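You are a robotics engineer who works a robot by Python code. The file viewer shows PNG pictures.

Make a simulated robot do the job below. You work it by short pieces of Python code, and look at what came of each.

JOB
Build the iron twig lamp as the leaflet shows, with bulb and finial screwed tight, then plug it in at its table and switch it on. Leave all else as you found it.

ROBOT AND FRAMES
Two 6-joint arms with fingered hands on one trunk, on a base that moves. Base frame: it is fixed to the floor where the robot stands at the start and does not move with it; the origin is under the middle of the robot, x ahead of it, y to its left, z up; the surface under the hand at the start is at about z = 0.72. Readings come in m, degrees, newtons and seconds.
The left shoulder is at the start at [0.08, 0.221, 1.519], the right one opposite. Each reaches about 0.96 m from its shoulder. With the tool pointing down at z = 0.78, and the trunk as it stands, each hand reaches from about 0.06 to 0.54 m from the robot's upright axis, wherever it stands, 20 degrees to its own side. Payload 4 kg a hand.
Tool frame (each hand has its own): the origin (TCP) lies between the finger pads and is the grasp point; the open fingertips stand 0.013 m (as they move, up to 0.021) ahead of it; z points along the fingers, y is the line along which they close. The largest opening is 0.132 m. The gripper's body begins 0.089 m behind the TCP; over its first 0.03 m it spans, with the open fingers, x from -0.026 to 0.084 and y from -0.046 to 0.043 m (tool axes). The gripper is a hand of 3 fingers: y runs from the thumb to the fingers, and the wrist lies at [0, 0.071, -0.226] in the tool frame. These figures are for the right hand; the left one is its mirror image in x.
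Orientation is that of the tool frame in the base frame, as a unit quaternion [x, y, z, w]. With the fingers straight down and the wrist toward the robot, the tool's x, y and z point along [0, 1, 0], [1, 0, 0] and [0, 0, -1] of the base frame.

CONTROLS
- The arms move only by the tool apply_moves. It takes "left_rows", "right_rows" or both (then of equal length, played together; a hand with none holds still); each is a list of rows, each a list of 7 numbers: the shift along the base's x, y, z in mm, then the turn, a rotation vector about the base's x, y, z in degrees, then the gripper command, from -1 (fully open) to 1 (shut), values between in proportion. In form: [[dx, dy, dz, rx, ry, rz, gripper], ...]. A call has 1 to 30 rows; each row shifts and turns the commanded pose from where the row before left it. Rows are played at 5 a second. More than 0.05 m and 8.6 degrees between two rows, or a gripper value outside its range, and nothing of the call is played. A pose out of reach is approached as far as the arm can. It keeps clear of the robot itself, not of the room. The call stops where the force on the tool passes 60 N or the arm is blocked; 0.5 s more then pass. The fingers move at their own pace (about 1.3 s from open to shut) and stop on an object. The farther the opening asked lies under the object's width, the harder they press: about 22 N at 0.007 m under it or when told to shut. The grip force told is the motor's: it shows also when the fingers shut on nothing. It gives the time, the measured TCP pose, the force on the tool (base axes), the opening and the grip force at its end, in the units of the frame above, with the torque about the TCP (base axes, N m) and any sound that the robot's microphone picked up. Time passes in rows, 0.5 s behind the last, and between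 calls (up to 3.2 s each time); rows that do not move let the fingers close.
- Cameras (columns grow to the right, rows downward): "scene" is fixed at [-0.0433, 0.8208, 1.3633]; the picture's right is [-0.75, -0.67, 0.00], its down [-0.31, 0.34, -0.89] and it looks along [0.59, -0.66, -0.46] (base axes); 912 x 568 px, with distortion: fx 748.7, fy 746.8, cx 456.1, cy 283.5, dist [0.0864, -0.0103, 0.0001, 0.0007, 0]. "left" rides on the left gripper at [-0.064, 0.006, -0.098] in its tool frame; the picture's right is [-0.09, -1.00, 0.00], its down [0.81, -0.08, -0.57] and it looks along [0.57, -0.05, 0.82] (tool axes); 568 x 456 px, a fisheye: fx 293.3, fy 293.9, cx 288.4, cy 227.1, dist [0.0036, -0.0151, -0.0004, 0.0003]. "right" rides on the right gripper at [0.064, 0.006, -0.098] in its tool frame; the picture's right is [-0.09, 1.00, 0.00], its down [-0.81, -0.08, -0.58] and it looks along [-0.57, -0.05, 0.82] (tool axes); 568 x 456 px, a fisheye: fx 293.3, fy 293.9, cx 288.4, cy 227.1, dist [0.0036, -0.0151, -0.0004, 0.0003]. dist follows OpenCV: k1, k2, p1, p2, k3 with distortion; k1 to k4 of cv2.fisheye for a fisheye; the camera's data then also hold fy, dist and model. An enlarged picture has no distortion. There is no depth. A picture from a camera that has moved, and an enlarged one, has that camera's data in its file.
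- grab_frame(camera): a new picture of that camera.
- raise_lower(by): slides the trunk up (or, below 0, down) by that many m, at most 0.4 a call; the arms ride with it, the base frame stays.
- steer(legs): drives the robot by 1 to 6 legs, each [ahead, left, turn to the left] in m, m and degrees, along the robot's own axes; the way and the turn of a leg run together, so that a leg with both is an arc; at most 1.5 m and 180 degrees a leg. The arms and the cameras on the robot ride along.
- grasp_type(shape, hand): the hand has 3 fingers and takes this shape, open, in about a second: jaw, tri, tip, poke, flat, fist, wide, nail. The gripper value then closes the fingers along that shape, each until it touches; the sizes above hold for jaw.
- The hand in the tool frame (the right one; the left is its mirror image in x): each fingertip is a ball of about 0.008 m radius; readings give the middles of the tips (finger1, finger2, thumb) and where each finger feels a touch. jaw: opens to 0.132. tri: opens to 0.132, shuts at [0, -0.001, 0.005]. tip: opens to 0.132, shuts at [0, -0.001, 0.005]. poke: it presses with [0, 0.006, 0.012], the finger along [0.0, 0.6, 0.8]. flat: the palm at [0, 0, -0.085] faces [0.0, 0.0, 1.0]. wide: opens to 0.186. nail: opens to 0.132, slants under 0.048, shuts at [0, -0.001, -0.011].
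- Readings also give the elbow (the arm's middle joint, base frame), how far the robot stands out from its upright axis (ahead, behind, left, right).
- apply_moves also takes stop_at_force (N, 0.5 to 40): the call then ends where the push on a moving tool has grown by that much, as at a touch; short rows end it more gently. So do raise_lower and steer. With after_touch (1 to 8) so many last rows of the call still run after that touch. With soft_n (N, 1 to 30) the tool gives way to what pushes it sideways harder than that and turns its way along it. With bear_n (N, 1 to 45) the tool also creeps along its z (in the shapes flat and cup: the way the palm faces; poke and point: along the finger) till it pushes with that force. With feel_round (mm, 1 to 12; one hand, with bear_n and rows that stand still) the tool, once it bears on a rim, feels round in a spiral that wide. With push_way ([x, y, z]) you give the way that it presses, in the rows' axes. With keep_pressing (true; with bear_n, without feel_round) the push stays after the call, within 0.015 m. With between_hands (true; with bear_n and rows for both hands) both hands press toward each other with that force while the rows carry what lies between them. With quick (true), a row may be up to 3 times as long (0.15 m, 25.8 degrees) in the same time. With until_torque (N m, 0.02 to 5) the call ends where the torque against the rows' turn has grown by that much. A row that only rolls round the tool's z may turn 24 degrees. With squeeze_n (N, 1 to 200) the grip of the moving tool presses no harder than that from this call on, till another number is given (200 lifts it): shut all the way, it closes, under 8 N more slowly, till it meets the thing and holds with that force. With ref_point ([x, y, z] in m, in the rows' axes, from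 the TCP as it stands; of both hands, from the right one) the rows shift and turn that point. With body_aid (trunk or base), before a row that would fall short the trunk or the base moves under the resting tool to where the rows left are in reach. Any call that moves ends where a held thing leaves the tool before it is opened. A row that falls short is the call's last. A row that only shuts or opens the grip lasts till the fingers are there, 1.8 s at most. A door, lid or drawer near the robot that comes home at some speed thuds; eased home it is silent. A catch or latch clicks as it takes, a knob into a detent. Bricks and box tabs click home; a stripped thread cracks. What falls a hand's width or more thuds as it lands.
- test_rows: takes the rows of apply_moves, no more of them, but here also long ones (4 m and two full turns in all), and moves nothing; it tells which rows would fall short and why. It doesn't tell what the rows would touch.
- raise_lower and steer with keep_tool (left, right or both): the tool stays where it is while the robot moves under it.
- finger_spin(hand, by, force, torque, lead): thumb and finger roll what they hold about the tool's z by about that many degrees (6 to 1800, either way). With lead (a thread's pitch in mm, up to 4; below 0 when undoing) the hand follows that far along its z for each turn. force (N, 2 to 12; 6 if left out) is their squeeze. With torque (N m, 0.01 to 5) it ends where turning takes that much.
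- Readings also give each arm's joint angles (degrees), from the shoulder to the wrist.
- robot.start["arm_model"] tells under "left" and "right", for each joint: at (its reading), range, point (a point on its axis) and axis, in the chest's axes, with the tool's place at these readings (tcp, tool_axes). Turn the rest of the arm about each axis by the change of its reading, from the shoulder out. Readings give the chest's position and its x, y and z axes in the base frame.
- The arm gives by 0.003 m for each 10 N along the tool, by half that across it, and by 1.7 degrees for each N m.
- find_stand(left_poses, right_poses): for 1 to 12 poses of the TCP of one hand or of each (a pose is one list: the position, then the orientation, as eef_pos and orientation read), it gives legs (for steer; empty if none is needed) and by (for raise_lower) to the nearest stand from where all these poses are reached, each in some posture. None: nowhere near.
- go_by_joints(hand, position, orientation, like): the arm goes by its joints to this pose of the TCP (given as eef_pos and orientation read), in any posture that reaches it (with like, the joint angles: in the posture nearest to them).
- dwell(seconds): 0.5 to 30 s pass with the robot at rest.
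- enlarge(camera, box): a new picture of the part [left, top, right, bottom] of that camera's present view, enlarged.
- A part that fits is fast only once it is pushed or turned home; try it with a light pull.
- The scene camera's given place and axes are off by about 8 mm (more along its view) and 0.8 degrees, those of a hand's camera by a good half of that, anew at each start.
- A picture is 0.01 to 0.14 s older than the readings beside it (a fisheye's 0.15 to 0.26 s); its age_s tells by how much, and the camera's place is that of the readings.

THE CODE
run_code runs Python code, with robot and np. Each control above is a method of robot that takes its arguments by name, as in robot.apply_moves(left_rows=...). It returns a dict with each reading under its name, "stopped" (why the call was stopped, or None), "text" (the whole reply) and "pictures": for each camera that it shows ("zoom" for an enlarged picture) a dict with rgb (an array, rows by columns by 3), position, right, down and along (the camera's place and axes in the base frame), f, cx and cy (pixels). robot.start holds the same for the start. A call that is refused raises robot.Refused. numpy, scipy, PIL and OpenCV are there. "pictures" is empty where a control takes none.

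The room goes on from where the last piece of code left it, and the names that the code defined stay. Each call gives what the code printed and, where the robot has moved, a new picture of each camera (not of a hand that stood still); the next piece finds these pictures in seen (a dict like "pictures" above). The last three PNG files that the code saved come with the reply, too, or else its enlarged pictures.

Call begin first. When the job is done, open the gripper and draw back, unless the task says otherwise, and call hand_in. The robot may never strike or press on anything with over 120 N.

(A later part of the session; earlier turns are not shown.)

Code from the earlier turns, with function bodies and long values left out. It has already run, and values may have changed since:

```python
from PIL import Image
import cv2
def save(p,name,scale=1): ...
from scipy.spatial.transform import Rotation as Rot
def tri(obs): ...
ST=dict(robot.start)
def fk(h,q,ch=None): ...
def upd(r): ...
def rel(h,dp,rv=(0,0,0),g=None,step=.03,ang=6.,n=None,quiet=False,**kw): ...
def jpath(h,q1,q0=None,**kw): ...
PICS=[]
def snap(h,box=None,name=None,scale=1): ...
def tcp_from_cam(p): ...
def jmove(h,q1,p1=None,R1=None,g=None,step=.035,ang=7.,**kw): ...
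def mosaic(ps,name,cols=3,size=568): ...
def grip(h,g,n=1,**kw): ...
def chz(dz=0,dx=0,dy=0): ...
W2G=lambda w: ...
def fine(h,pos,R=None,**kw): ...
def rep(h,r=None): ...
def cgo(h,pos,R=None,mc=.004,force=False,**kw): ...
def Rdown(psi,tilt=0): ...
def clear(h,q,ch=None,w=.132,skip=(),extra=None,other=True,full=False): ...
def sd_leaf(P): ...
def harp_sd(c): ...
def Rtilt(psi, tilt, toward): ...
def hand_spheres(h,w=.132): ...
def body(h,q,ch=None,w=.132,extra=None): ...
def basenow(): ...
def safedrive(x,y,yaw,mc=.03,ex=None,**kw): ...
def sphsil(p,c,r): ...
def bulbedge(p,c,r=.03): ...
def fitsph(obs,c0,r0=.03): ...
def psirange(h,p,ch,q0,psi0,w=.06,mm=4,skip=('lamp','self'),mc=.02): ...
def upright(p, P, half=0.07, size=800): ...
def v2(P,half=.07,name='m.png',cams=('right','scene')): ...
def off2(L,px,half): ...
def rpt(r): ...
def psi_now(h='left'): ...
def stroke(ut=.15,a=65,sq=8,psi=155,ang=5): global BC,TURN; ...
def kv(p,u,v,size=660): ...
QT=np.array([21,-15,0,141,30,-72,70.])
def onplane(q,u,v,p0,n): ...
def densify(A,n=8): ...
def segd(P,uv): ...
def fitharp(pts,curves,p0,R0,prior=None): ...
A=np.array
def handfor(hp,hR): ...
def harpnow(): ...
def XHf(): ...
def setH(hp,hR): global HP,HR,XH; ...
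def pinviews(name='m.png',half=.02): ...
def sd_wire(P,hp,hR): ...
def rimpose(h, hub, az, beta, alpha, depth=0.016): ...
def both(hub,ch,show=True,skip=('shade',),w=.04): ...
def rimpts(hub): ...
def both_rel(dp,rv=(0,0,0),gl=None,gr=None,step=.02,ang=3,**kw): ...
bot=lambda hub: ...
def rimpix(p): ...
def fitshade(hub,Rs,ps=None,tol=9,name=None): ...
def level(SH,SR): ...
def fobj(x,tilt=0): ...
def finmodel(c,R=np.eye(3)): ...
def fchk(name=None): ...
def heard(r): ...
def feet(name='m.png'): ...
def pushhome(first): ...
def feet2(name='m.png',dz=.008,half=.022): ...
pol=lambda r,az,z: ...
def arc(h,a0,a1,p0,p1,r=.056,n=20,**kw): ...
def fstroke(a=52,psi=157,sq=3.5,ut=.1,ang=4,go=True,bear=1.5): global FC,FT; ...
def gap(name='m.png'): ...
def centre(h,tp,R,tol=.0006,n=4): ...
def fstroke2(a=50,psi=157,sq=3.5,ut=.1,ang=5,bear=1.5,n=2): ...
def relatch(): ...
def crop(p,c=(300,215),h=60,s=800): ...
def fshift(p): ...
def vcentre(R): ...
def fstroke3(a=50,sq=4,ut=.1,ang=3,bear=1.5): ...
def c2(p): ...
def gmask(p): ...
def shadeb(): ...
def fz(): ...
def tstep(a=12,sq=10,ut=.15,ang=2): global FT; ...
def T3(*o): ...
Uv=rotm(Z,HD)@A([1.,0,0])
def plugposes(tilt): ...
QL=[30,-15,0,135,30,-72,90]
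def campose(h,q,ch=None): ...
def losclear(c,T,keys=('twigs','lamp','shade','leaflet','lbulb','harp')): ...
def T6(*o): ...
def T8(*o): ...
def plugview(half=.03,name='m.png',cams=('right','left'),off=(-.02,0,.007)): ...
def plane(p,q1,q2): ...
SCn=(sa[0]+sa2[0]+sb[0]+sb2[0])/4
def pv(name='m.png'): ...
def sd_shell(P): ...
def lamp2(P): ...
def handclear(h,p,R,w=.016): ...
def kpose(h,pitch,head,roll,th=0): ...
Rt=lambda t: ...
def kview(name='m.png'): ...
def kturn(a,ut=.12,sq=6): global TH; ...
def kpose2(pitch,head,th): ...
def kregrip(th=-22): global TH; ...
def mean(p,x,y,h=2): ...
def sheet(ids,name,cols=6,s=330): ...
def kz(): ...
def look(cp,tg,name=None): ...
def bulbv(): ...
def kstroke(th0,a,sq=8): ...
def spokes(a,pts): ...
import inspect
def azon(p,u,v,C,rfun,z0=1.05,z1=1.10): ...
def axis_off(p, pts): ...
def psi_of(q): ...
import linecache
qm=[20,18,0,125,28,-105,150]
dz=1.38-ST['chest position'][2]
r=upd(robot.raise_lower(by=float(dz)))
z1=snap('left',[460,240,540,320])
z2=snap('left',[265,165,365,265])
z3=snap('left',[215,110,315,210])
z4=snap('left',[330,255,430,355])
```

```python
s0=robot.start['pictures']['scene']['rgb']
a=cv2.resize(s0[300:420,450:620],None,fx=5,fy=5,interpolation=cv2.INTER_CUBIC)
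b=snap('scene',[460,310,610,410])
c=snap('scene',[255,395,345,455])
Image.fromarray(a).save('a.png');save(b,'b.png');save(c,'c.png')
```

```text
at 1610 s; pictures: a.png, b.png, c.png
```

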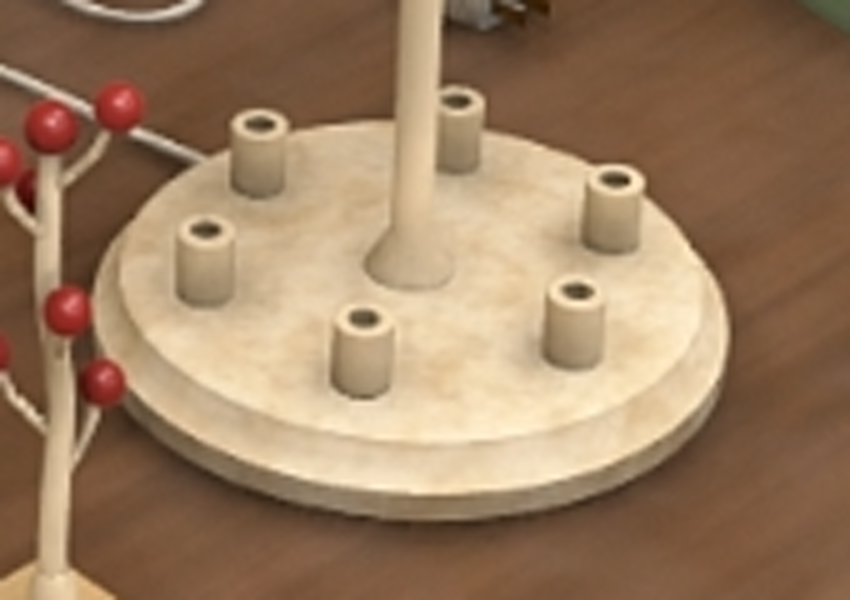

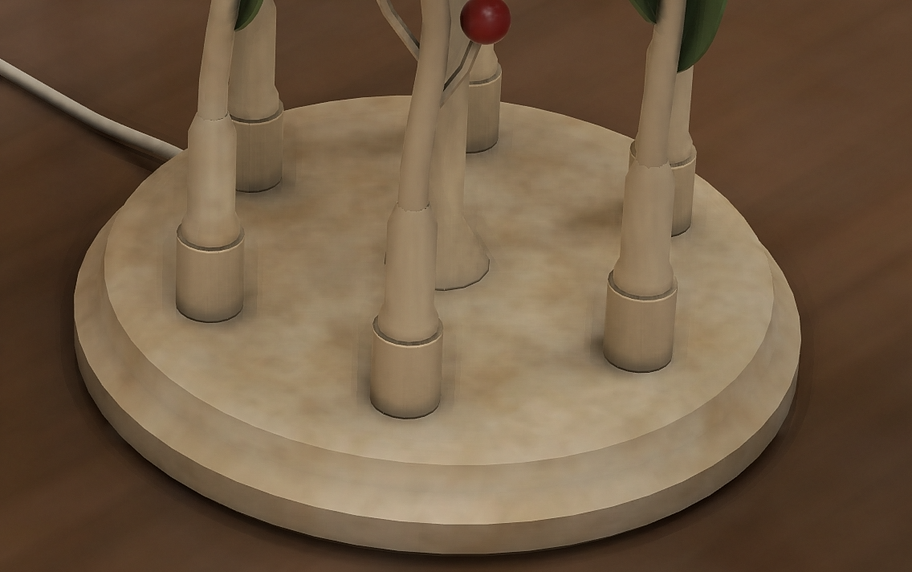

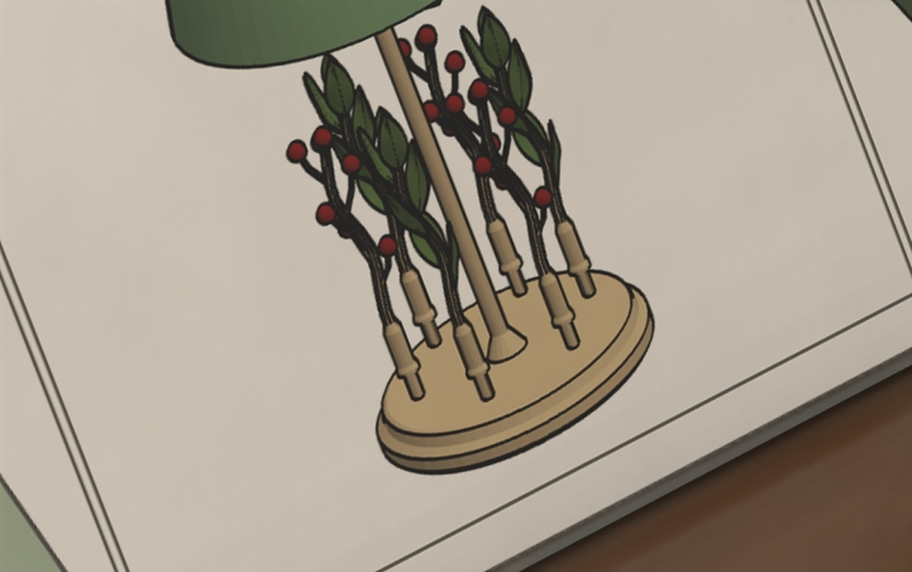

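```python
t759,R759=tcp_from_cam(PICS[759]);R759=Rot.from_matrix(R759).as_matrix();print(t759,PICS[759]['st']['right_eef_pos'],PICS[759]['st']['right_joint angles'],PICS[763]['st']['right_joint angles'],PICS[767]['st']['right_joint angles'],PICS[759]['st']['right_width'])
q=[35,-2,0,100,86,-92,125];c=jpath('left',q,w=.04);print(c);assert c[0]>.04
r=jmove('left',q)
qa=PICS[767]['st']['right_joint angles'];c=jpath('right',qa,w=.09);print(c,fk('right',qa)[0]);assert c[0]>.03
r=jmove('right',qa,g=W2G(.055))
LA=v2(SCn+[0,0,.012],.06,'m.png',cams=('right','left'))
```

```text
[ 0.7767 -0.2412  0.7831] [0.7752, -0.2422, 0.7856] [2.8, 1.7, 0.0, 60.9, 113.4, -38.9, -34.1] [2.3, -7.3, 0.0, 72.9, 110.1, -37.4, -29.7] [11.2, -21.8, 0.0, 100.4, 89.9, -43.6, -7.0] 0.0204
(0.056, 'leaflet')
left p [0.5961 0.1879 0.9197] z [ 0.161 -0.762 -0.627] F [0.3, -0.7, 0.2] T [-0.03, -0.04, 0.0] w 0.0185 g 0.1 q [36, -3, 0, 101, 86, -93, 125] stop: 
(0.076, 'plug') [ 0.6597 -0.2707  0.882 ]
right p [ 0.6607 -0.2709  0.8826] z [ 0.985 -0.126 -0.117] F [0.3, -1.1, 0.0] T [-0.01, 0.0, -0.01] w 0.0541 g 0.0 q [12, -22, 0, 101, 90, -44, -7] stop:
at 1616 s; pictures: scene, right, left, m.png
```

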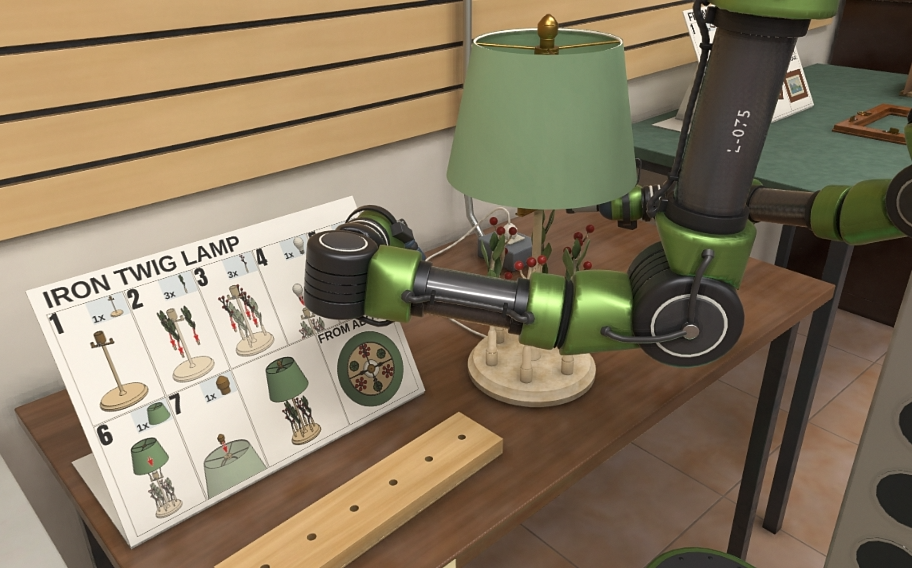

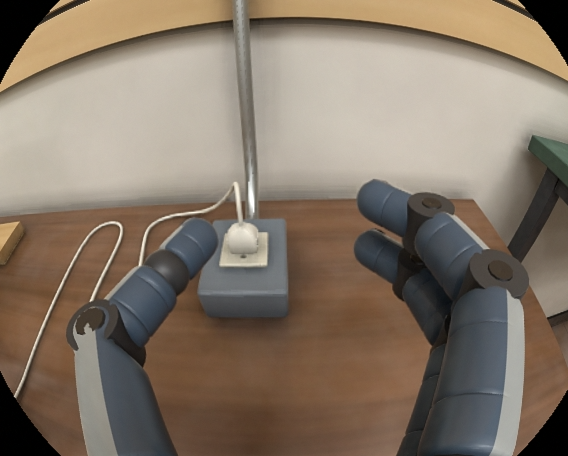

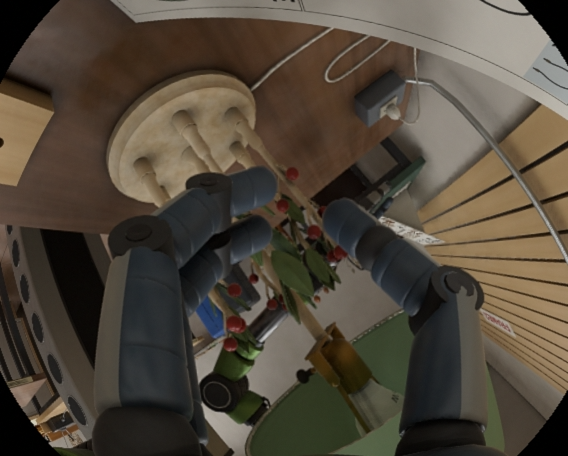

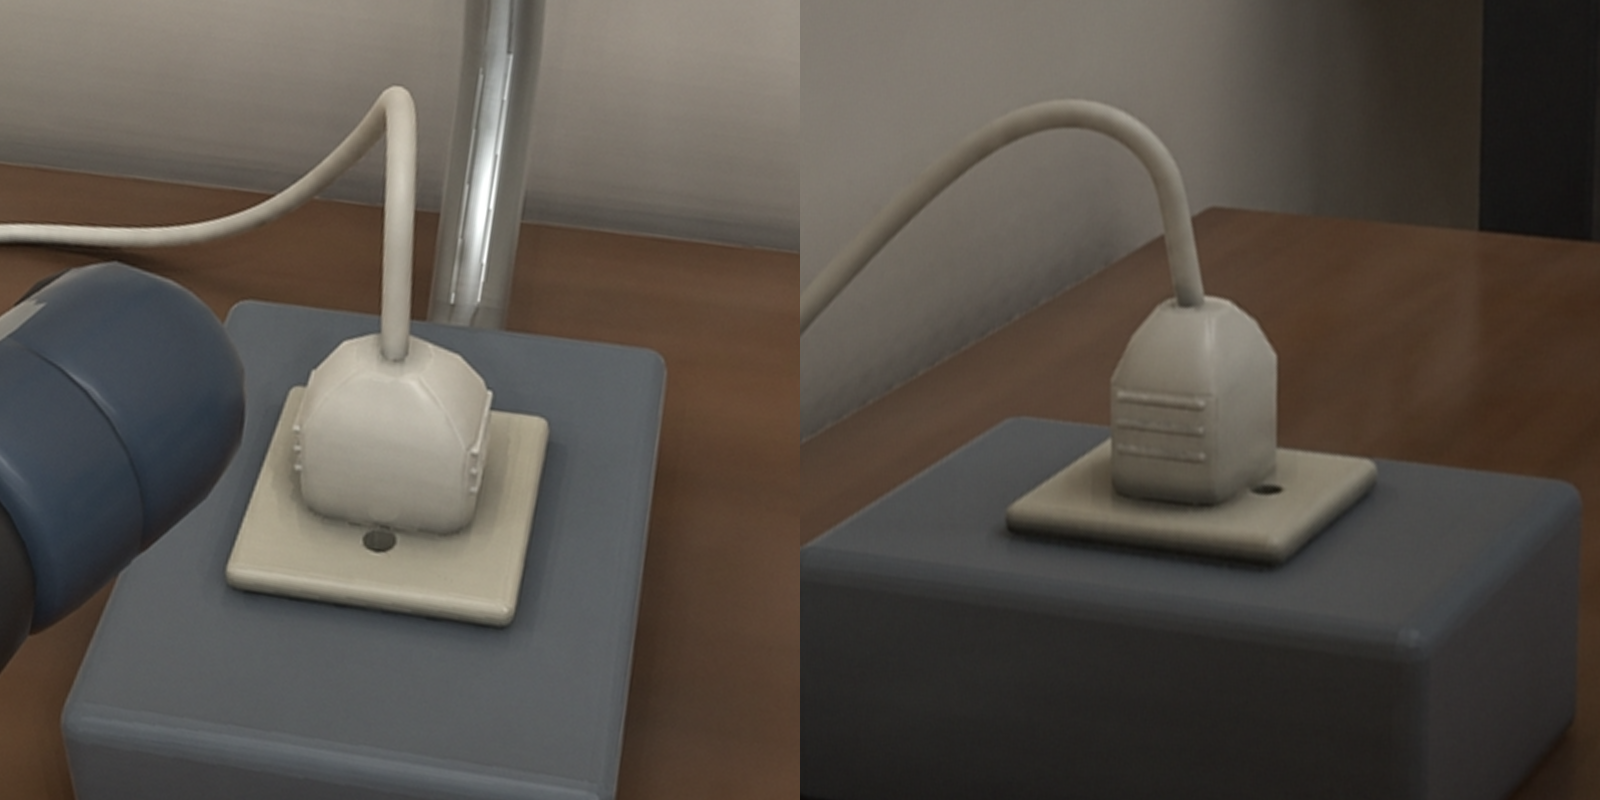

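```python
pp=t759+[0,0,.003]
r=cgo('right',pp-Uv*.05+[0,0,.012],R759,step=.015,skip=('plug','outlet'))
r=fine('right',pp-Uv*.045+[0,0,.008],R759,step=.005,stop_at_force=3)
r=rel('right',Uv*.045+[0,0,-.006],step=.005,stop_at_force=3);rpt(r)
r=fine('right',pp,R759,step=.002,stop_at_force=3)
LB=v2(SCn+[0,0,.012],.035,'m.png',cams=('right','left'))
```

```text
check {'ok': True, 'clear': (0.042, 'table'), 'margin': np.float64(45.4), 'jump': 3, 'q': array([  2. ,  -7.1,   0. ,  72.7, 110.2, -37.5, -29.6])}
right p [ 0.7272 -0.2368  0.7985] z [ 0.985 -0.13  -0.116] F [-0.6, 0.5, -0.5] T [0.01, 0.0, -0.01] w 0.0541 g 0.2 q [2, -8, 0, 74, 109, -37, -29] stop: 
right p [ 0.7315 -0.237   0.7958] z [ 0.987 -0.124 -0.104] F [0.0, -0.8, -0.7] T [0.02, -0.02, 0.03] w 0.0541 g 0.0 q [2, -7, 0, 72, 111, -38, -31] stop: 
right p [ 0.7755 -0.2414  0.788 ] z [ 0.987 -0.125 -0.104] F [-0.2, 0.4, -0.1] T [0.01, -0.03, -0.01] w 0.0541 g 0.0 q [3, 1, 0, 62, 113, -39, -34] stop: 
   >> right joints allow a turn about the tool's z of: [50.0, -260.0]
right p [ 0.7762 -0.2402  0.787 ] z [ 0.987 -0.125 -0.104] F [0.0, 0.2, -0.2] T [-0.03, 0.0, -0.04] w 0.0541 g 0.1 q [2, 1, 0, 62, 113, -39, -34] stop:
at 1622 s; pictures: scene, right, m.png
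```

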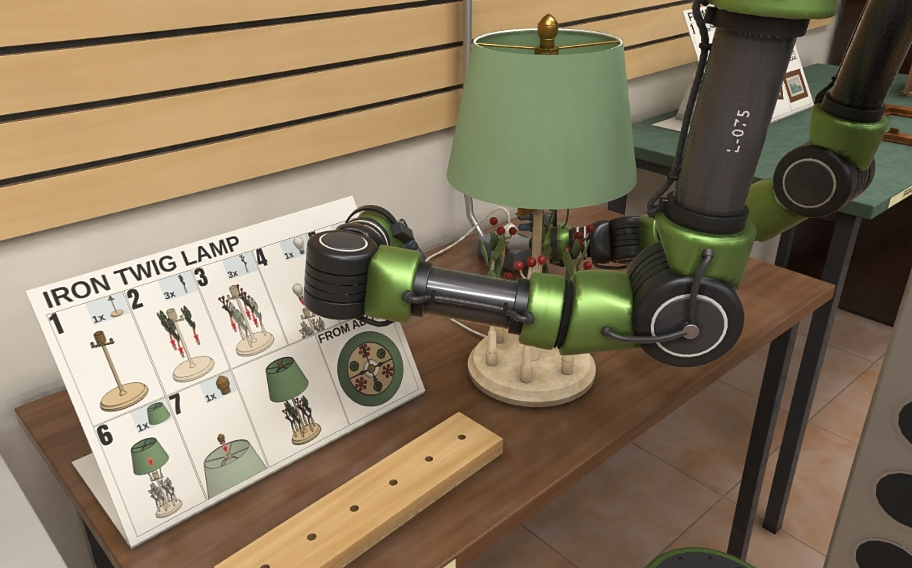

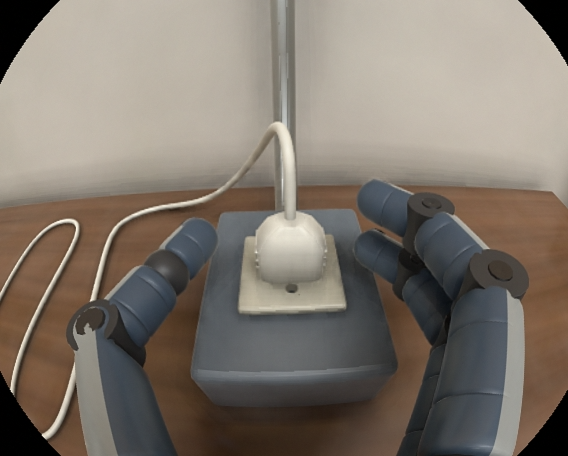

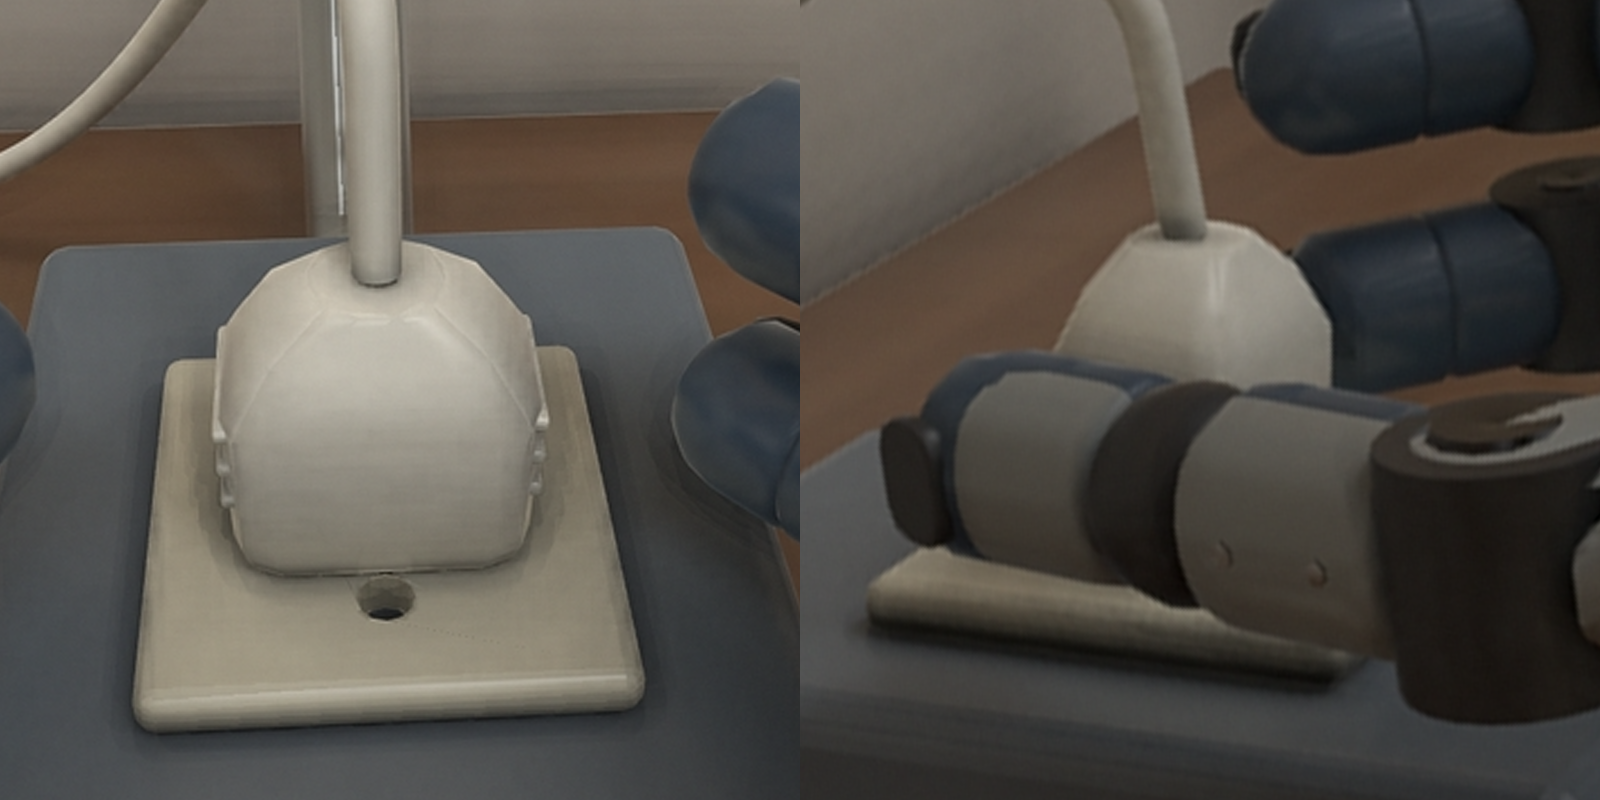

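```python
def bulbL():
    a=snap('left');return mean(a,378,402,3)
r=rel('right',[0,0,-.002],step=.001,stop_at_force=2)
r=grip('right',1,2,squeeze_n=4,soft_n=1.5);rep('right');print(heard(r))
r=grip('right',1,2,squeeze_n=8,soft_n=1.5);rep('right');print(heard(r))
r=upd(robot.dwell(seconds=1));print(ST['right_contact_force'],ST.get('right_mean force'),heard(r),bulbL())
L=v2(SCn+[0,0,.008],.02,None,cams=('right',))
for i in range(4):
    r=rel('right',[0,0,.0006],step=.0003,quiet=True);H=heard(r)
    r=upd(robot.dwell(seconds=1));F=ST['right_contact_force'];print(ST['right_eef_pos'],F,ST.get('right_mean force'),H,heard(r))
    L+=v2(SCn+[0,0,.008],.02,None,cams=('right',))
    if ST.get('right_mean force',F)[2]<-2:break
mosaic(L,'m.png',3,600)
```

```text
right p [ 0.7753 -0.2392  0.7868] z [ 0.987 -0.125 -0.104] F [0.0, 0.1, 0.7] T [-0.02, -0.01, -0.01] w 0.0541 g 0.0 q [2, 1, 0, 62, 114, -39, -34] stop: 
right p [ 0.7733 -0.2386  0.7862] z [ 0.987 -0.125 -0.104] F [-0.2, -0.5, 0.3] T [0.01, 0.03, 0.0] w 0.0195 g 2.9 q [2, 1, 0, 62, 114, -39, -34] stop: 
    > right_touch: [[0.0071, 0.01, 0.0057], [-0.0108, 0.0164, 0.0052], [-0.0012, -0.0116, 0.0042]]
[]
right p [ 0.7733 -0.2385  0.7863] z [ 0.987 -0.125 -0.104] F [0.1, 0.9, 0.8] T [0.01, 0.0, 0.02] w 0.019 g 5.5 q [2, 1, 0, 62, 114, -39, -34] stop: 
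    > right_touch: [[0.0064, 0.0104, 0.0063], [-0.0108, 0.0153, 0.0051], [-0.0005, -0.0093, 0.0042]]
[]
[0.6, 0.8, 1.2] [0.41, 0.89, 0.37] [] [90. 89. 71.]
[0.7733, -0.2386, 0.7864] [0.2, 1.9, 0.9] [0.3, 1.4, -0.18] [] []
[0.7757, -0.2392, 0.787] [0.2, 1.2, -1.9] [0.29, 1.7, -2.38] [] []
at 1630 s; pictures: scene, right, m.png
```

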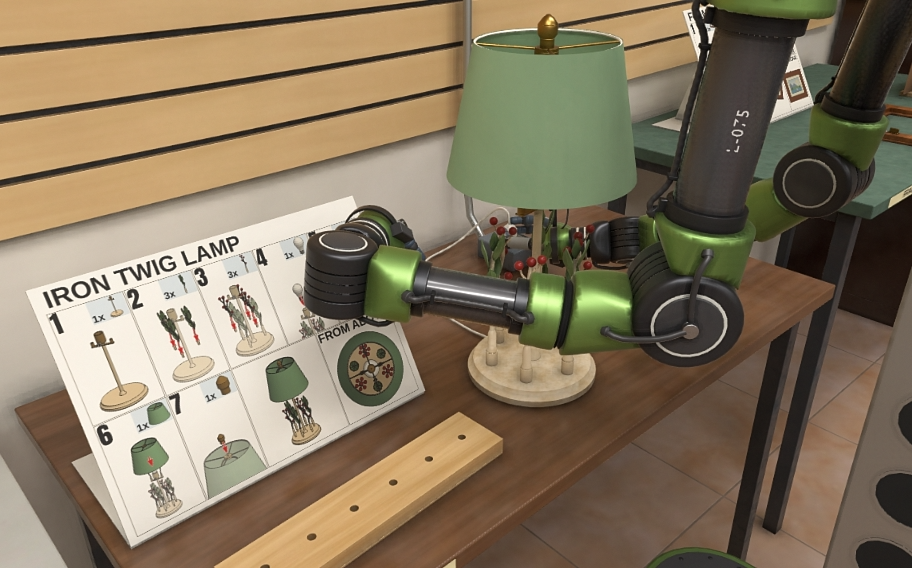

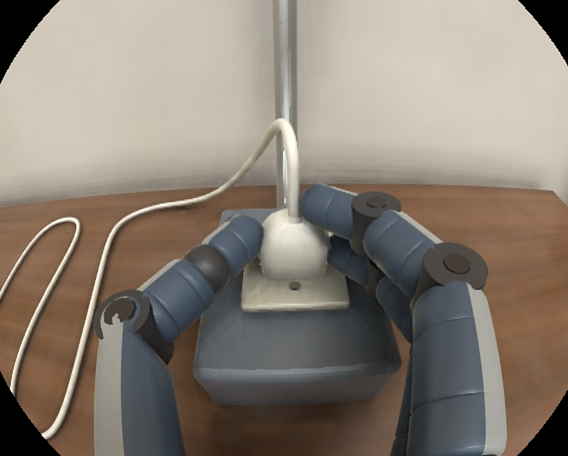

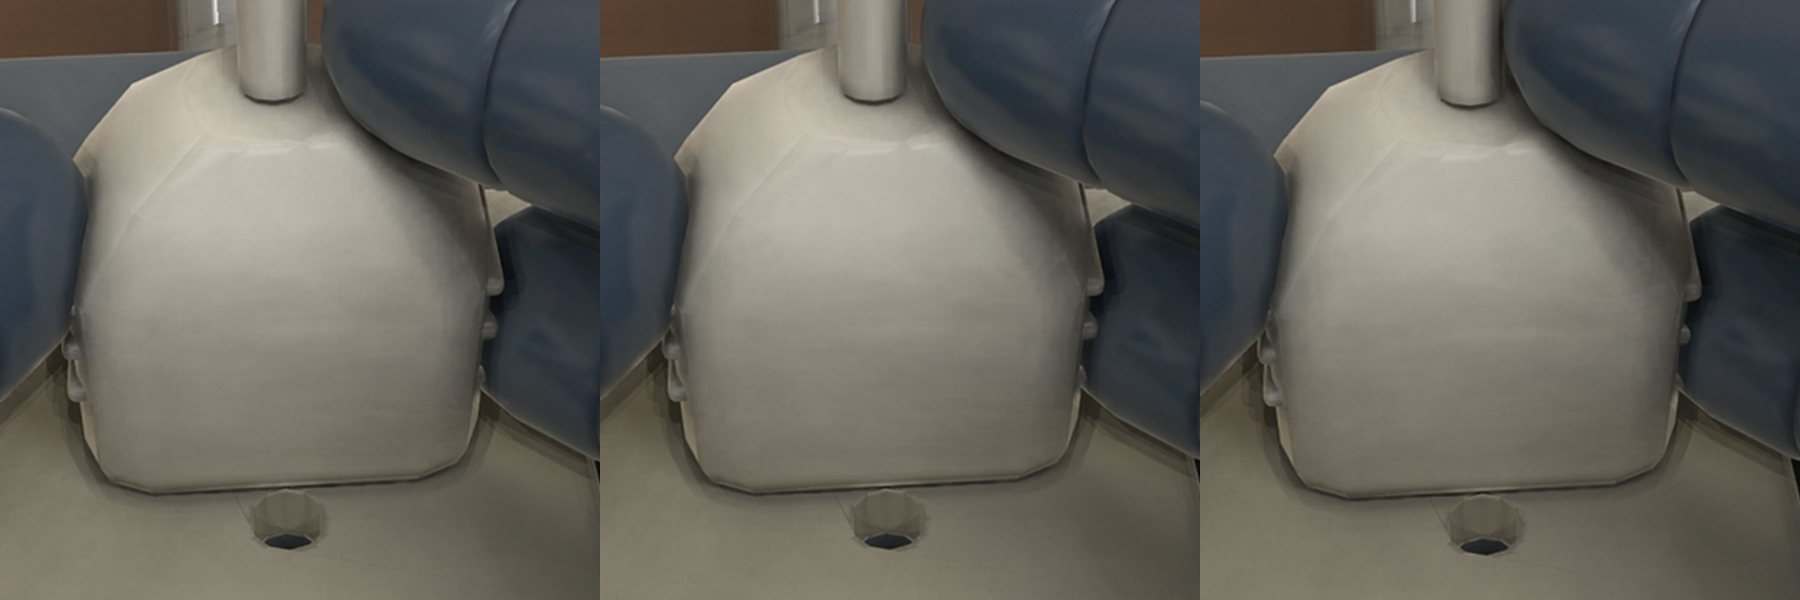

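```python
r=rel('right',[0,0,-.0012],step=.0006,quiet=True);print(heard(r))
r=grip('right',1,1,squeeze_n=18);print(heard(r))
L=v2(SCn+[0,0,.008],.02,None,cams=('right',))
for i in range(6):
    r=rel('right',[0,0,-.0015],step=.0005,quiet=True);H=heard(r)
    r=upd(robot.dwell(seconds=.6));F=ST.get('right_mean force');print(ST['right_eef_pos'],F,ST['right_torque'],H,heard(r),bulbL())
    if F[2]>19:break
L+=v2(SCn+[0,0,.008],.02,None,cams=('right',))
L+=v2(A([.514,.04,1.04]),.06,None,cams=('left',))
mosaic(L,'m.png',3,600)
```

```text
[]
[]
[0.7753, -0.2385, 0.7871] [0.59, 2.96, 2.89] [-0.03, 0.03, -0.04] [] [] [86. 85. 67.]
[0.7754, -0.2385, 0.7869] [-0.08, 2.59, 5.35] [-0.04, -0.01, -0.03] [] [] [97. 95. 76.]
[0.7754, -0.2385, 0.7868] [-0.93, 1.95, 7.18] [-0.05, -0.02, -0.07] [] [] [97. 96. 77.]
[0.7755, -0.2383, 0.7866] [-1.51, 0.91, 11.12] [-0.12, -0.04, -0.07] [] [] [99. 98. 79.]
[0.7756, -0.2389, 0.7867] [-2.1, -0.36, 15.13] [-0.11, -0.04, -0.08] [] [] [92. 91. 73.]
[0.7755, -0.2389, 0.7866] [-1.72, 0.39, 16.48] [-0.15, -0.06, -0.06] [] [] [94. 93. 74.]
at 1639 s; pictures: scene, m.png
```

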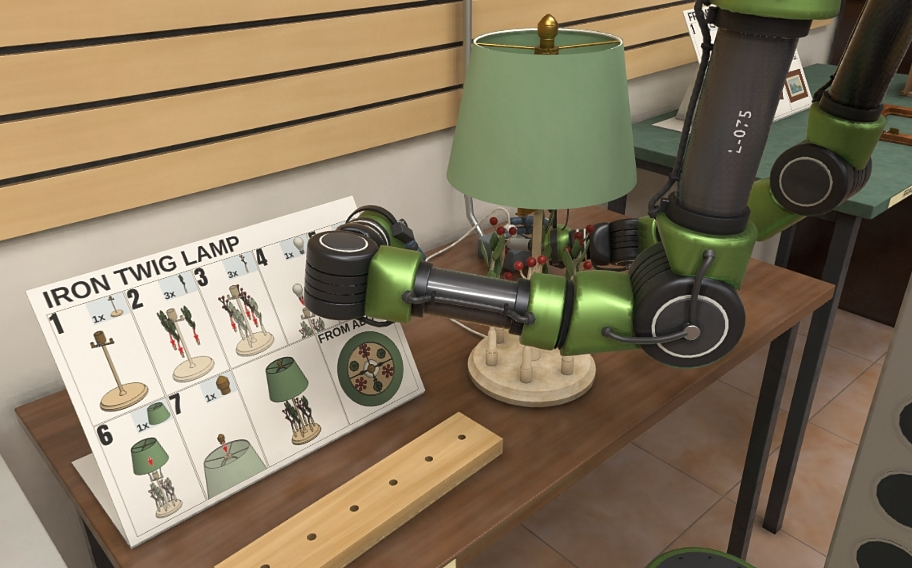

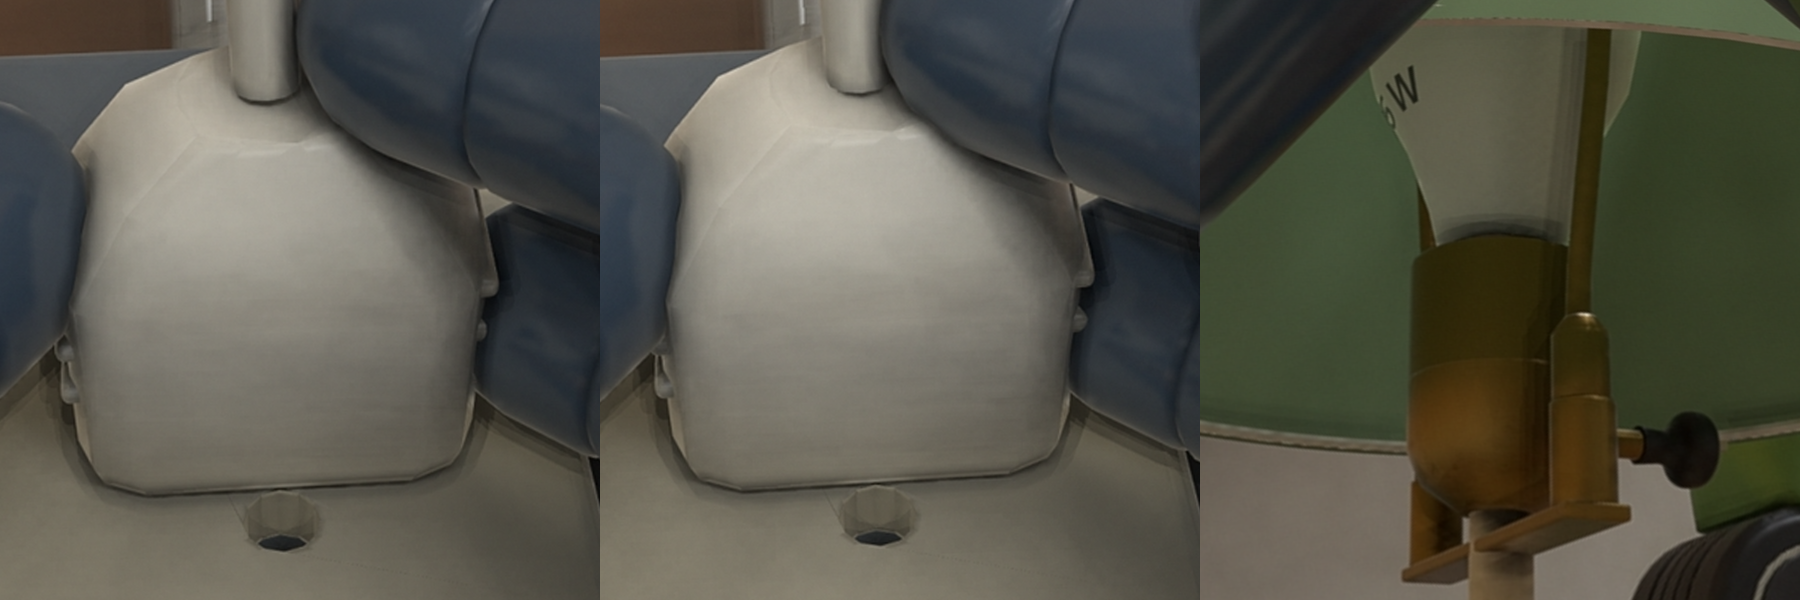

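```python
r=rel('right',[0,0,.005],step=.001,quiet=True);print(heard(r),ST['right_contact_force'])
r=upd(robot.dwell(seconds=.6));print(ST.get('right_mean force'),heard(r))
r=grip('right',W2G(.055),2);rpt(r);rep('right')
r=rel('right',[0,0,.004],step=.002,stop_at_force=4);rpt(r)
r=rel('right',-Uv*.05+[0,0,.01],step=.006,stop_at_force=4);rpt(r)
LB=v2(SCn+[0,0,.012],.03,'m.png',cams=('right','left'))
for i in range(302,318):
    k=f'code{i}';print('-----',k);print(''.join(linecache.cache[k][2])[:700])
```

```text
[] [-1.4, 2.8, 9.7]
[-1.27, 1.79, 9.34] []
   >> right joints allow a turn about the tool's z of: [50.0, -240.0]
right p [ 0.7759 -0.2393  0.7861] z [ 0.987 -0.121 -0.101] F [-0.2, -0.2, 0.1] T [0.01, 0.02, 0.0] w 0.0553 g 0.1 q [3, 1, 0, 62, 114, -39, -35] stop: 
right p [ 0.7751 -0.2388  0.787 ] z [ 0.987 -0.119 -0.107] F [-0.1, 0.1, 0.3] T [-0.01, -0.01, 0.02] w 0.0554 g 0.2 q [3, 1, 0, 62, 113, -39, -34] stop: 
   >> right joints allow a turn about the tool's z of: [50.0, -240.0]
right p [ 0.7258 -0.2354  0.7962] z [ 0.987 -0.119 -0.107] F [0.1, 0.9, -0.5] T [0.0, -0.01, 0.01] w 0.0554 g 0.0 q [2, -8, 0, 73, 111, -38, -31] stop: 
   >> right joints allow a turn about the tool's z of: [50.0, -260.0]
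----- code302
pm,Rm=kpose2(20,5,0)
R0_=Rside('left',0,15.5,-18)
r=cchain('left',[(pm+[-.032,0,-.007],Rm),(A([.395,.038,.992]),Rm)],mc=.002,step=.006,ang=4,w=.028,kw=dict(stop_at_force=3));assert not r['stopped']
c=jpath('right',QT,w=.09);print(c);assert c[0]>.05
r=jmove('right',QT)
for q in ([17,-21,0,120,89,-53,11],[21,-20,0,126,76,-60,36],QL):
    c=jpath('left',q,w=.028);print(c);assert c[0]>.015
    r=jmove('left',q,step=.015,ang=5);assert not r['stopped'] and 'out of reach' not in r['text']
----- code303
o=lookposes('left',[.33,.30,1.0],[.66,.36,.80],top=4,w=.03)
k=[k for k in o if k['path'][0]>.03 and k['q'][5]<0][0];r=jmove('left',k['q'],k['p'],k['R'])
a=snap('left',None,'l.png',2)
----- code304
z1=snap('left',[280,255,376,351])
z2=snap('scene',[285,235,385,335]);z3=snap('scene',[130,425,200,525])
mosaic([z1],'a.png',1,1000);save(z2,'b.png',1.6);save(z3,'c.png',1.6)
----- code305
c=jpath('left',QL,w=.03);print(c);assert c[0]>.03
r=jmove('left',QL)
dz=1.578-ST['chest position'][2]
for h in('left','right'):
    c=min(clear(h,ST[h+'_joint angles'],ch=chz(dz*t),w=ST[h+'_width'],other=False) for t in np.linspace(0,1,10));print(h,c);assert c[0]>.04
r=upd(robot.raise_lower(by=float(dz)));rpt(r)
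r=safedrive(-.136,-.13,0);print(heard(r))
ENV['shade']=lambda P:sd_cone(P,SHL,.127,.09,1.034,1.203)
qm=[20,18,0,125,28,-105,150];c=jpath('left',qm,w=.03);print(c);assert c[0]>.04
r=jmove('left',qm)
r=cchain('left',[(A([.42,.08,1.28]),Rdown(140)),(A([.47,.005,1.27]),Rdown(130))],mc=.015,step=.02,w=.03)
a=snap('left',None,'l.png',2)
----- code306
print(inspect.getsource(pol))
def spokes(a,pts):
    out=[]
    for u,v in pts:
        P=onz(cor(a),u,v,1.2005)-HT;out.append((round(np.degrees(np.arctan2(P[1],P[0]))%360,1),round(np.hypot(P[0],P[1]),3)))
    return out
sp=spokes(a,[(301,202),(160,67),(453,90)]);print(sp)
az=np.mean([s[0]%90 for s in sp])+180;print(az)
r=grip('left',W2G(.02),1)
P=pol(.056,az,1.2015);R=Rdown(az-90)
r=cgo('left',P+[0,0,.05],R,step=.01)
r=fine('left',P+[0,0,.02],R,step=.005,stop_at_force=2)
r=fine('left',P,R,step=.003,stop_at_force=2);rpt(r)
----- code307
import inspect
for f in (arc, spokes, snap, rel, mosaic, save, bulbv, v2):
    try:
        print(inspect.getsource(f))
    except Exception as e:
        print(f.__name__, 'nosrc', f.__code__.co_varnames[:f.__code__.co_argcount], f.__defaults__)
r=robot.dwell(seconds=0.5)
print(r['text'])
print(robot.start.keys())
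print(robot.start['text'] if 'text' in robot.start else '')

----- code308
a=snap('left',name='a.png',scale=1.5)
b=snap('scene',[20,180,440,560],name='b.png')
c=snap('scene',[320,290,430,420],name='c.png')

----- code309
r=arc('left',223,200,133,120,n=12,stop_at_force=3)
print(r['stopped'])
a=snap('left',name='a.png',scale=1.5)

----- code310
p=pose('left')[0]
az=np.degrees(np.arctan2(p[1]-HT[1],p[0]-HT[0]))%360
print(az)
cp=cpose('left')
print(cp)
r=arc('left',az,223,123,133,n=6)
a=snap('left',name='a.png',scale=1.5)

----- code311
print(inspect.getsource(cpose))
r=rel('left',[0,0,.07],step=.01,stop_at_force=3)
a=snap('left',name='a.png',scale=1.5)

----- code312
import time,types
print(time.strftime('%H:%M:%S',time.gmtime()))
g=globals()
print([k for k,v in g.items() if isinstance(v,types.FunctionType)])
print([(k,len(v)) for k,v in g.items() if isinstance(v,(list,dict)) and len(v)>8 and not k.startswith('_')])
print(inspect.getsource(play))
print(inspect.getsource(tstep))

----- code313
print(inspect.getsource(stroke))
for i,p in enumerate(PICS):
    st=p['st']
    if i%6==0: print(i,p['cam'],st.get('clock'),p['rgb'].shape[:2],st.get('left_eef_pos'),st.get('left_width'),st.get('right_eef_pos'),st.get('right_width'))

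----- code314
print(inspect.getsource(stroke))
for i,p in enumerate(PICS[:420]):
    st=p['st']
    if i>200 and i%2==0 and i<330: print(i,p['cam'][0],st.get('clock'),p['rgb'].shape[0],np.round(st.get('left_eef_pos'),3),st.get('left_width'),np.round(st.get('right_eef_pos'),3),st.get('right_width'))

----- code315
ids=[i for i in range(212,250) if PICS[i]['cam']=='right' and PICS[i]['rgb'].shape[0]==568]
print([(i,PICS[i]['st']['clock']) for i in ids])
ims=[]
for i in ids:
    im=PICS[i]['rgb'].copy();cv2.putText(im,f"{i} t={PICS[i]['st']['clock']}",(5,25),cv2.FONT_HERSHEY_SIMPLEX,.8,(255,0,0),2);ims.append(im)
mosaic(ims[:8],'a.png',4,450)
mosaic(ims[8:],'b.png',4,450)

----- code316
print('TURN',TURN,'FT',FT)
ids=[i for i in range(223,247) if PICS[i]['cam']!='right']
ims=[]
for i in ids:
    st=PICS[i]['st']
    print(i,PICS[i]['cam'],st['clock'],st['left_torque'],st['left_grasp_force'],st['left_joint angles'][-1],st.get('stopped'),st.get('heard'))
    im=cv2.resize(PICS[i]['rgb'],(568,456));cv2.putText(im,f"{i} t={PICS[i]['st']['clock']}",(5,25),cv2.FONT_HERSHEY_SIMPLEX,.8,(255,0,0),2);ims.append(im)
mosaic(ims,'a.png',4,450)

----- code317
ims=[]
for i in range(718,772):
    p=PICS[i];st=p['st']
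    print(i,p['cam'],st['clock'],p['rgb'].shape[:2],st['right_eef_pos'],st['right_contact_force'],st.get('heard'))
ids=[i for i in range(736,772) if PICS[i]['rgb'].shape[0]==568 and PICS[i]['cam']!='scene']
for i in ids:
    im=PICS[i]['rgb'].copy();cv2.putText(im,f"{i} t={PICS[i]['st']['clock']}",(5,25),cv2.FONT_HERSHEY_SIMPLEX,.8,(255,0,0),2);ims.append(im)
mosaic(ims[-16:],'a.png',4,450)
at 1647 s; pictures: scene, right, m.png
```

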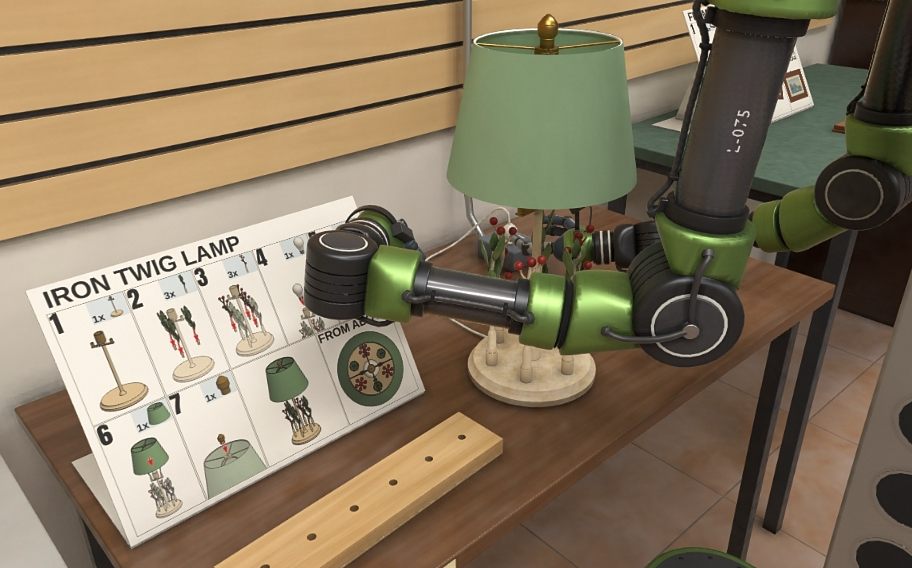

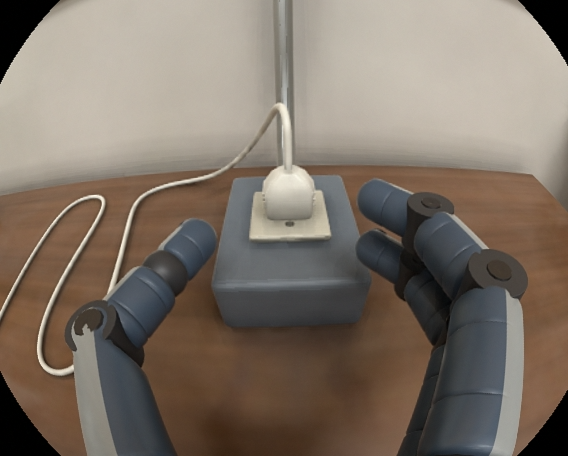

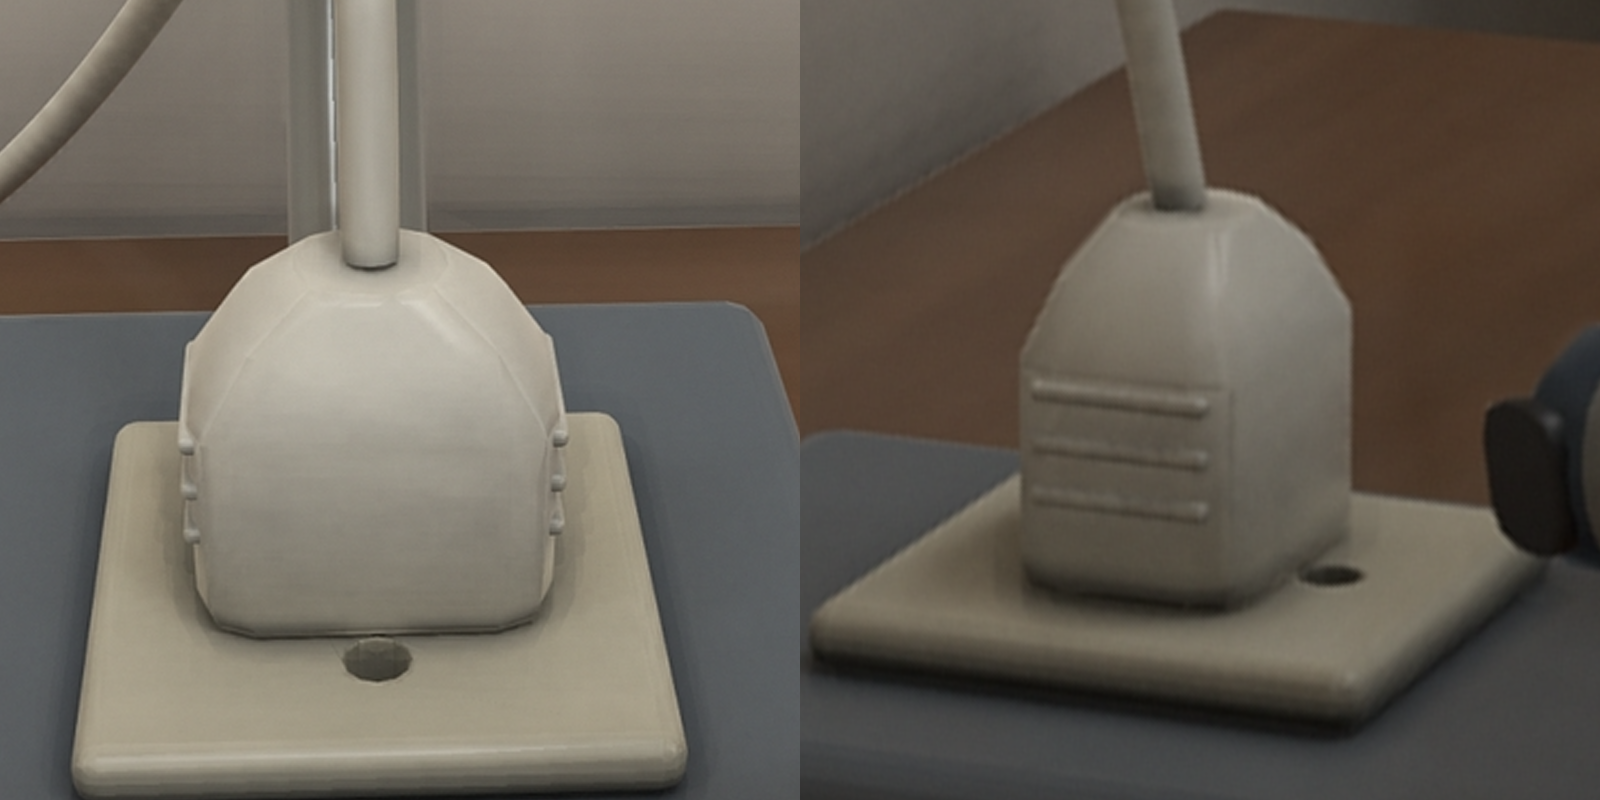

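```python
r=cgo('right',[.66,-.27,.88],None,step=.02)
c=jpath('right',QT,w=.09);print(c);assert c[0]>.04
r=jmove('right',QT,g=W2G(.09))
c=jpath('left',QL,w=.03);print(c);assert c[0]>.04
r=jmove('left',QL)
a=snap('left');s=snap('scene')
P5=tri([(a,487,275),(s,347,275)]) if False else None
save(a,'a.png',2)
```

```text
check {'ok': True, 'clear': (0.018, 'outlet'), 'margin': np.float64(44.6), 'jump': 3, 'q': array([ 11.7, -21.4,   0. ,  99.1,  91.6, -44.6,  -9.1])}
right p [ 0.6606 -0.2694  0.8801] z [ 0.987 -0.118 -0.107] F [0.0, -0.5, 0.8] T [0.01, 0.01, -0.03] w 0.0554 g 0.1 q [12, -22, 0, 100, 91, -45, -9] stop: 
(0.08, 'plug')
right p [ 0.6306 -0.4041  1.0653] z [ 0.747 -0.494 -0.444] F [0.0, -0.1, 0.6] T [0.0, -0.02, -0.03] w 0.0896 g 0.2 q [22, -16, 0, 142, 30, -72, 70] stop: 
(0.06, 'leaflet')
left p [0.5901 0.3647 0.9872] z [ 0.497  0.503 -0.707] F [-0.3, -0.3, -0.5] T [0.0, -0.01, -0.02] w 0.0185 g 0.0 q [31, -16, 0, 136, 31, -72, 89] stop: 
at 1654 s; pictures: scene, right, left, a.png
```

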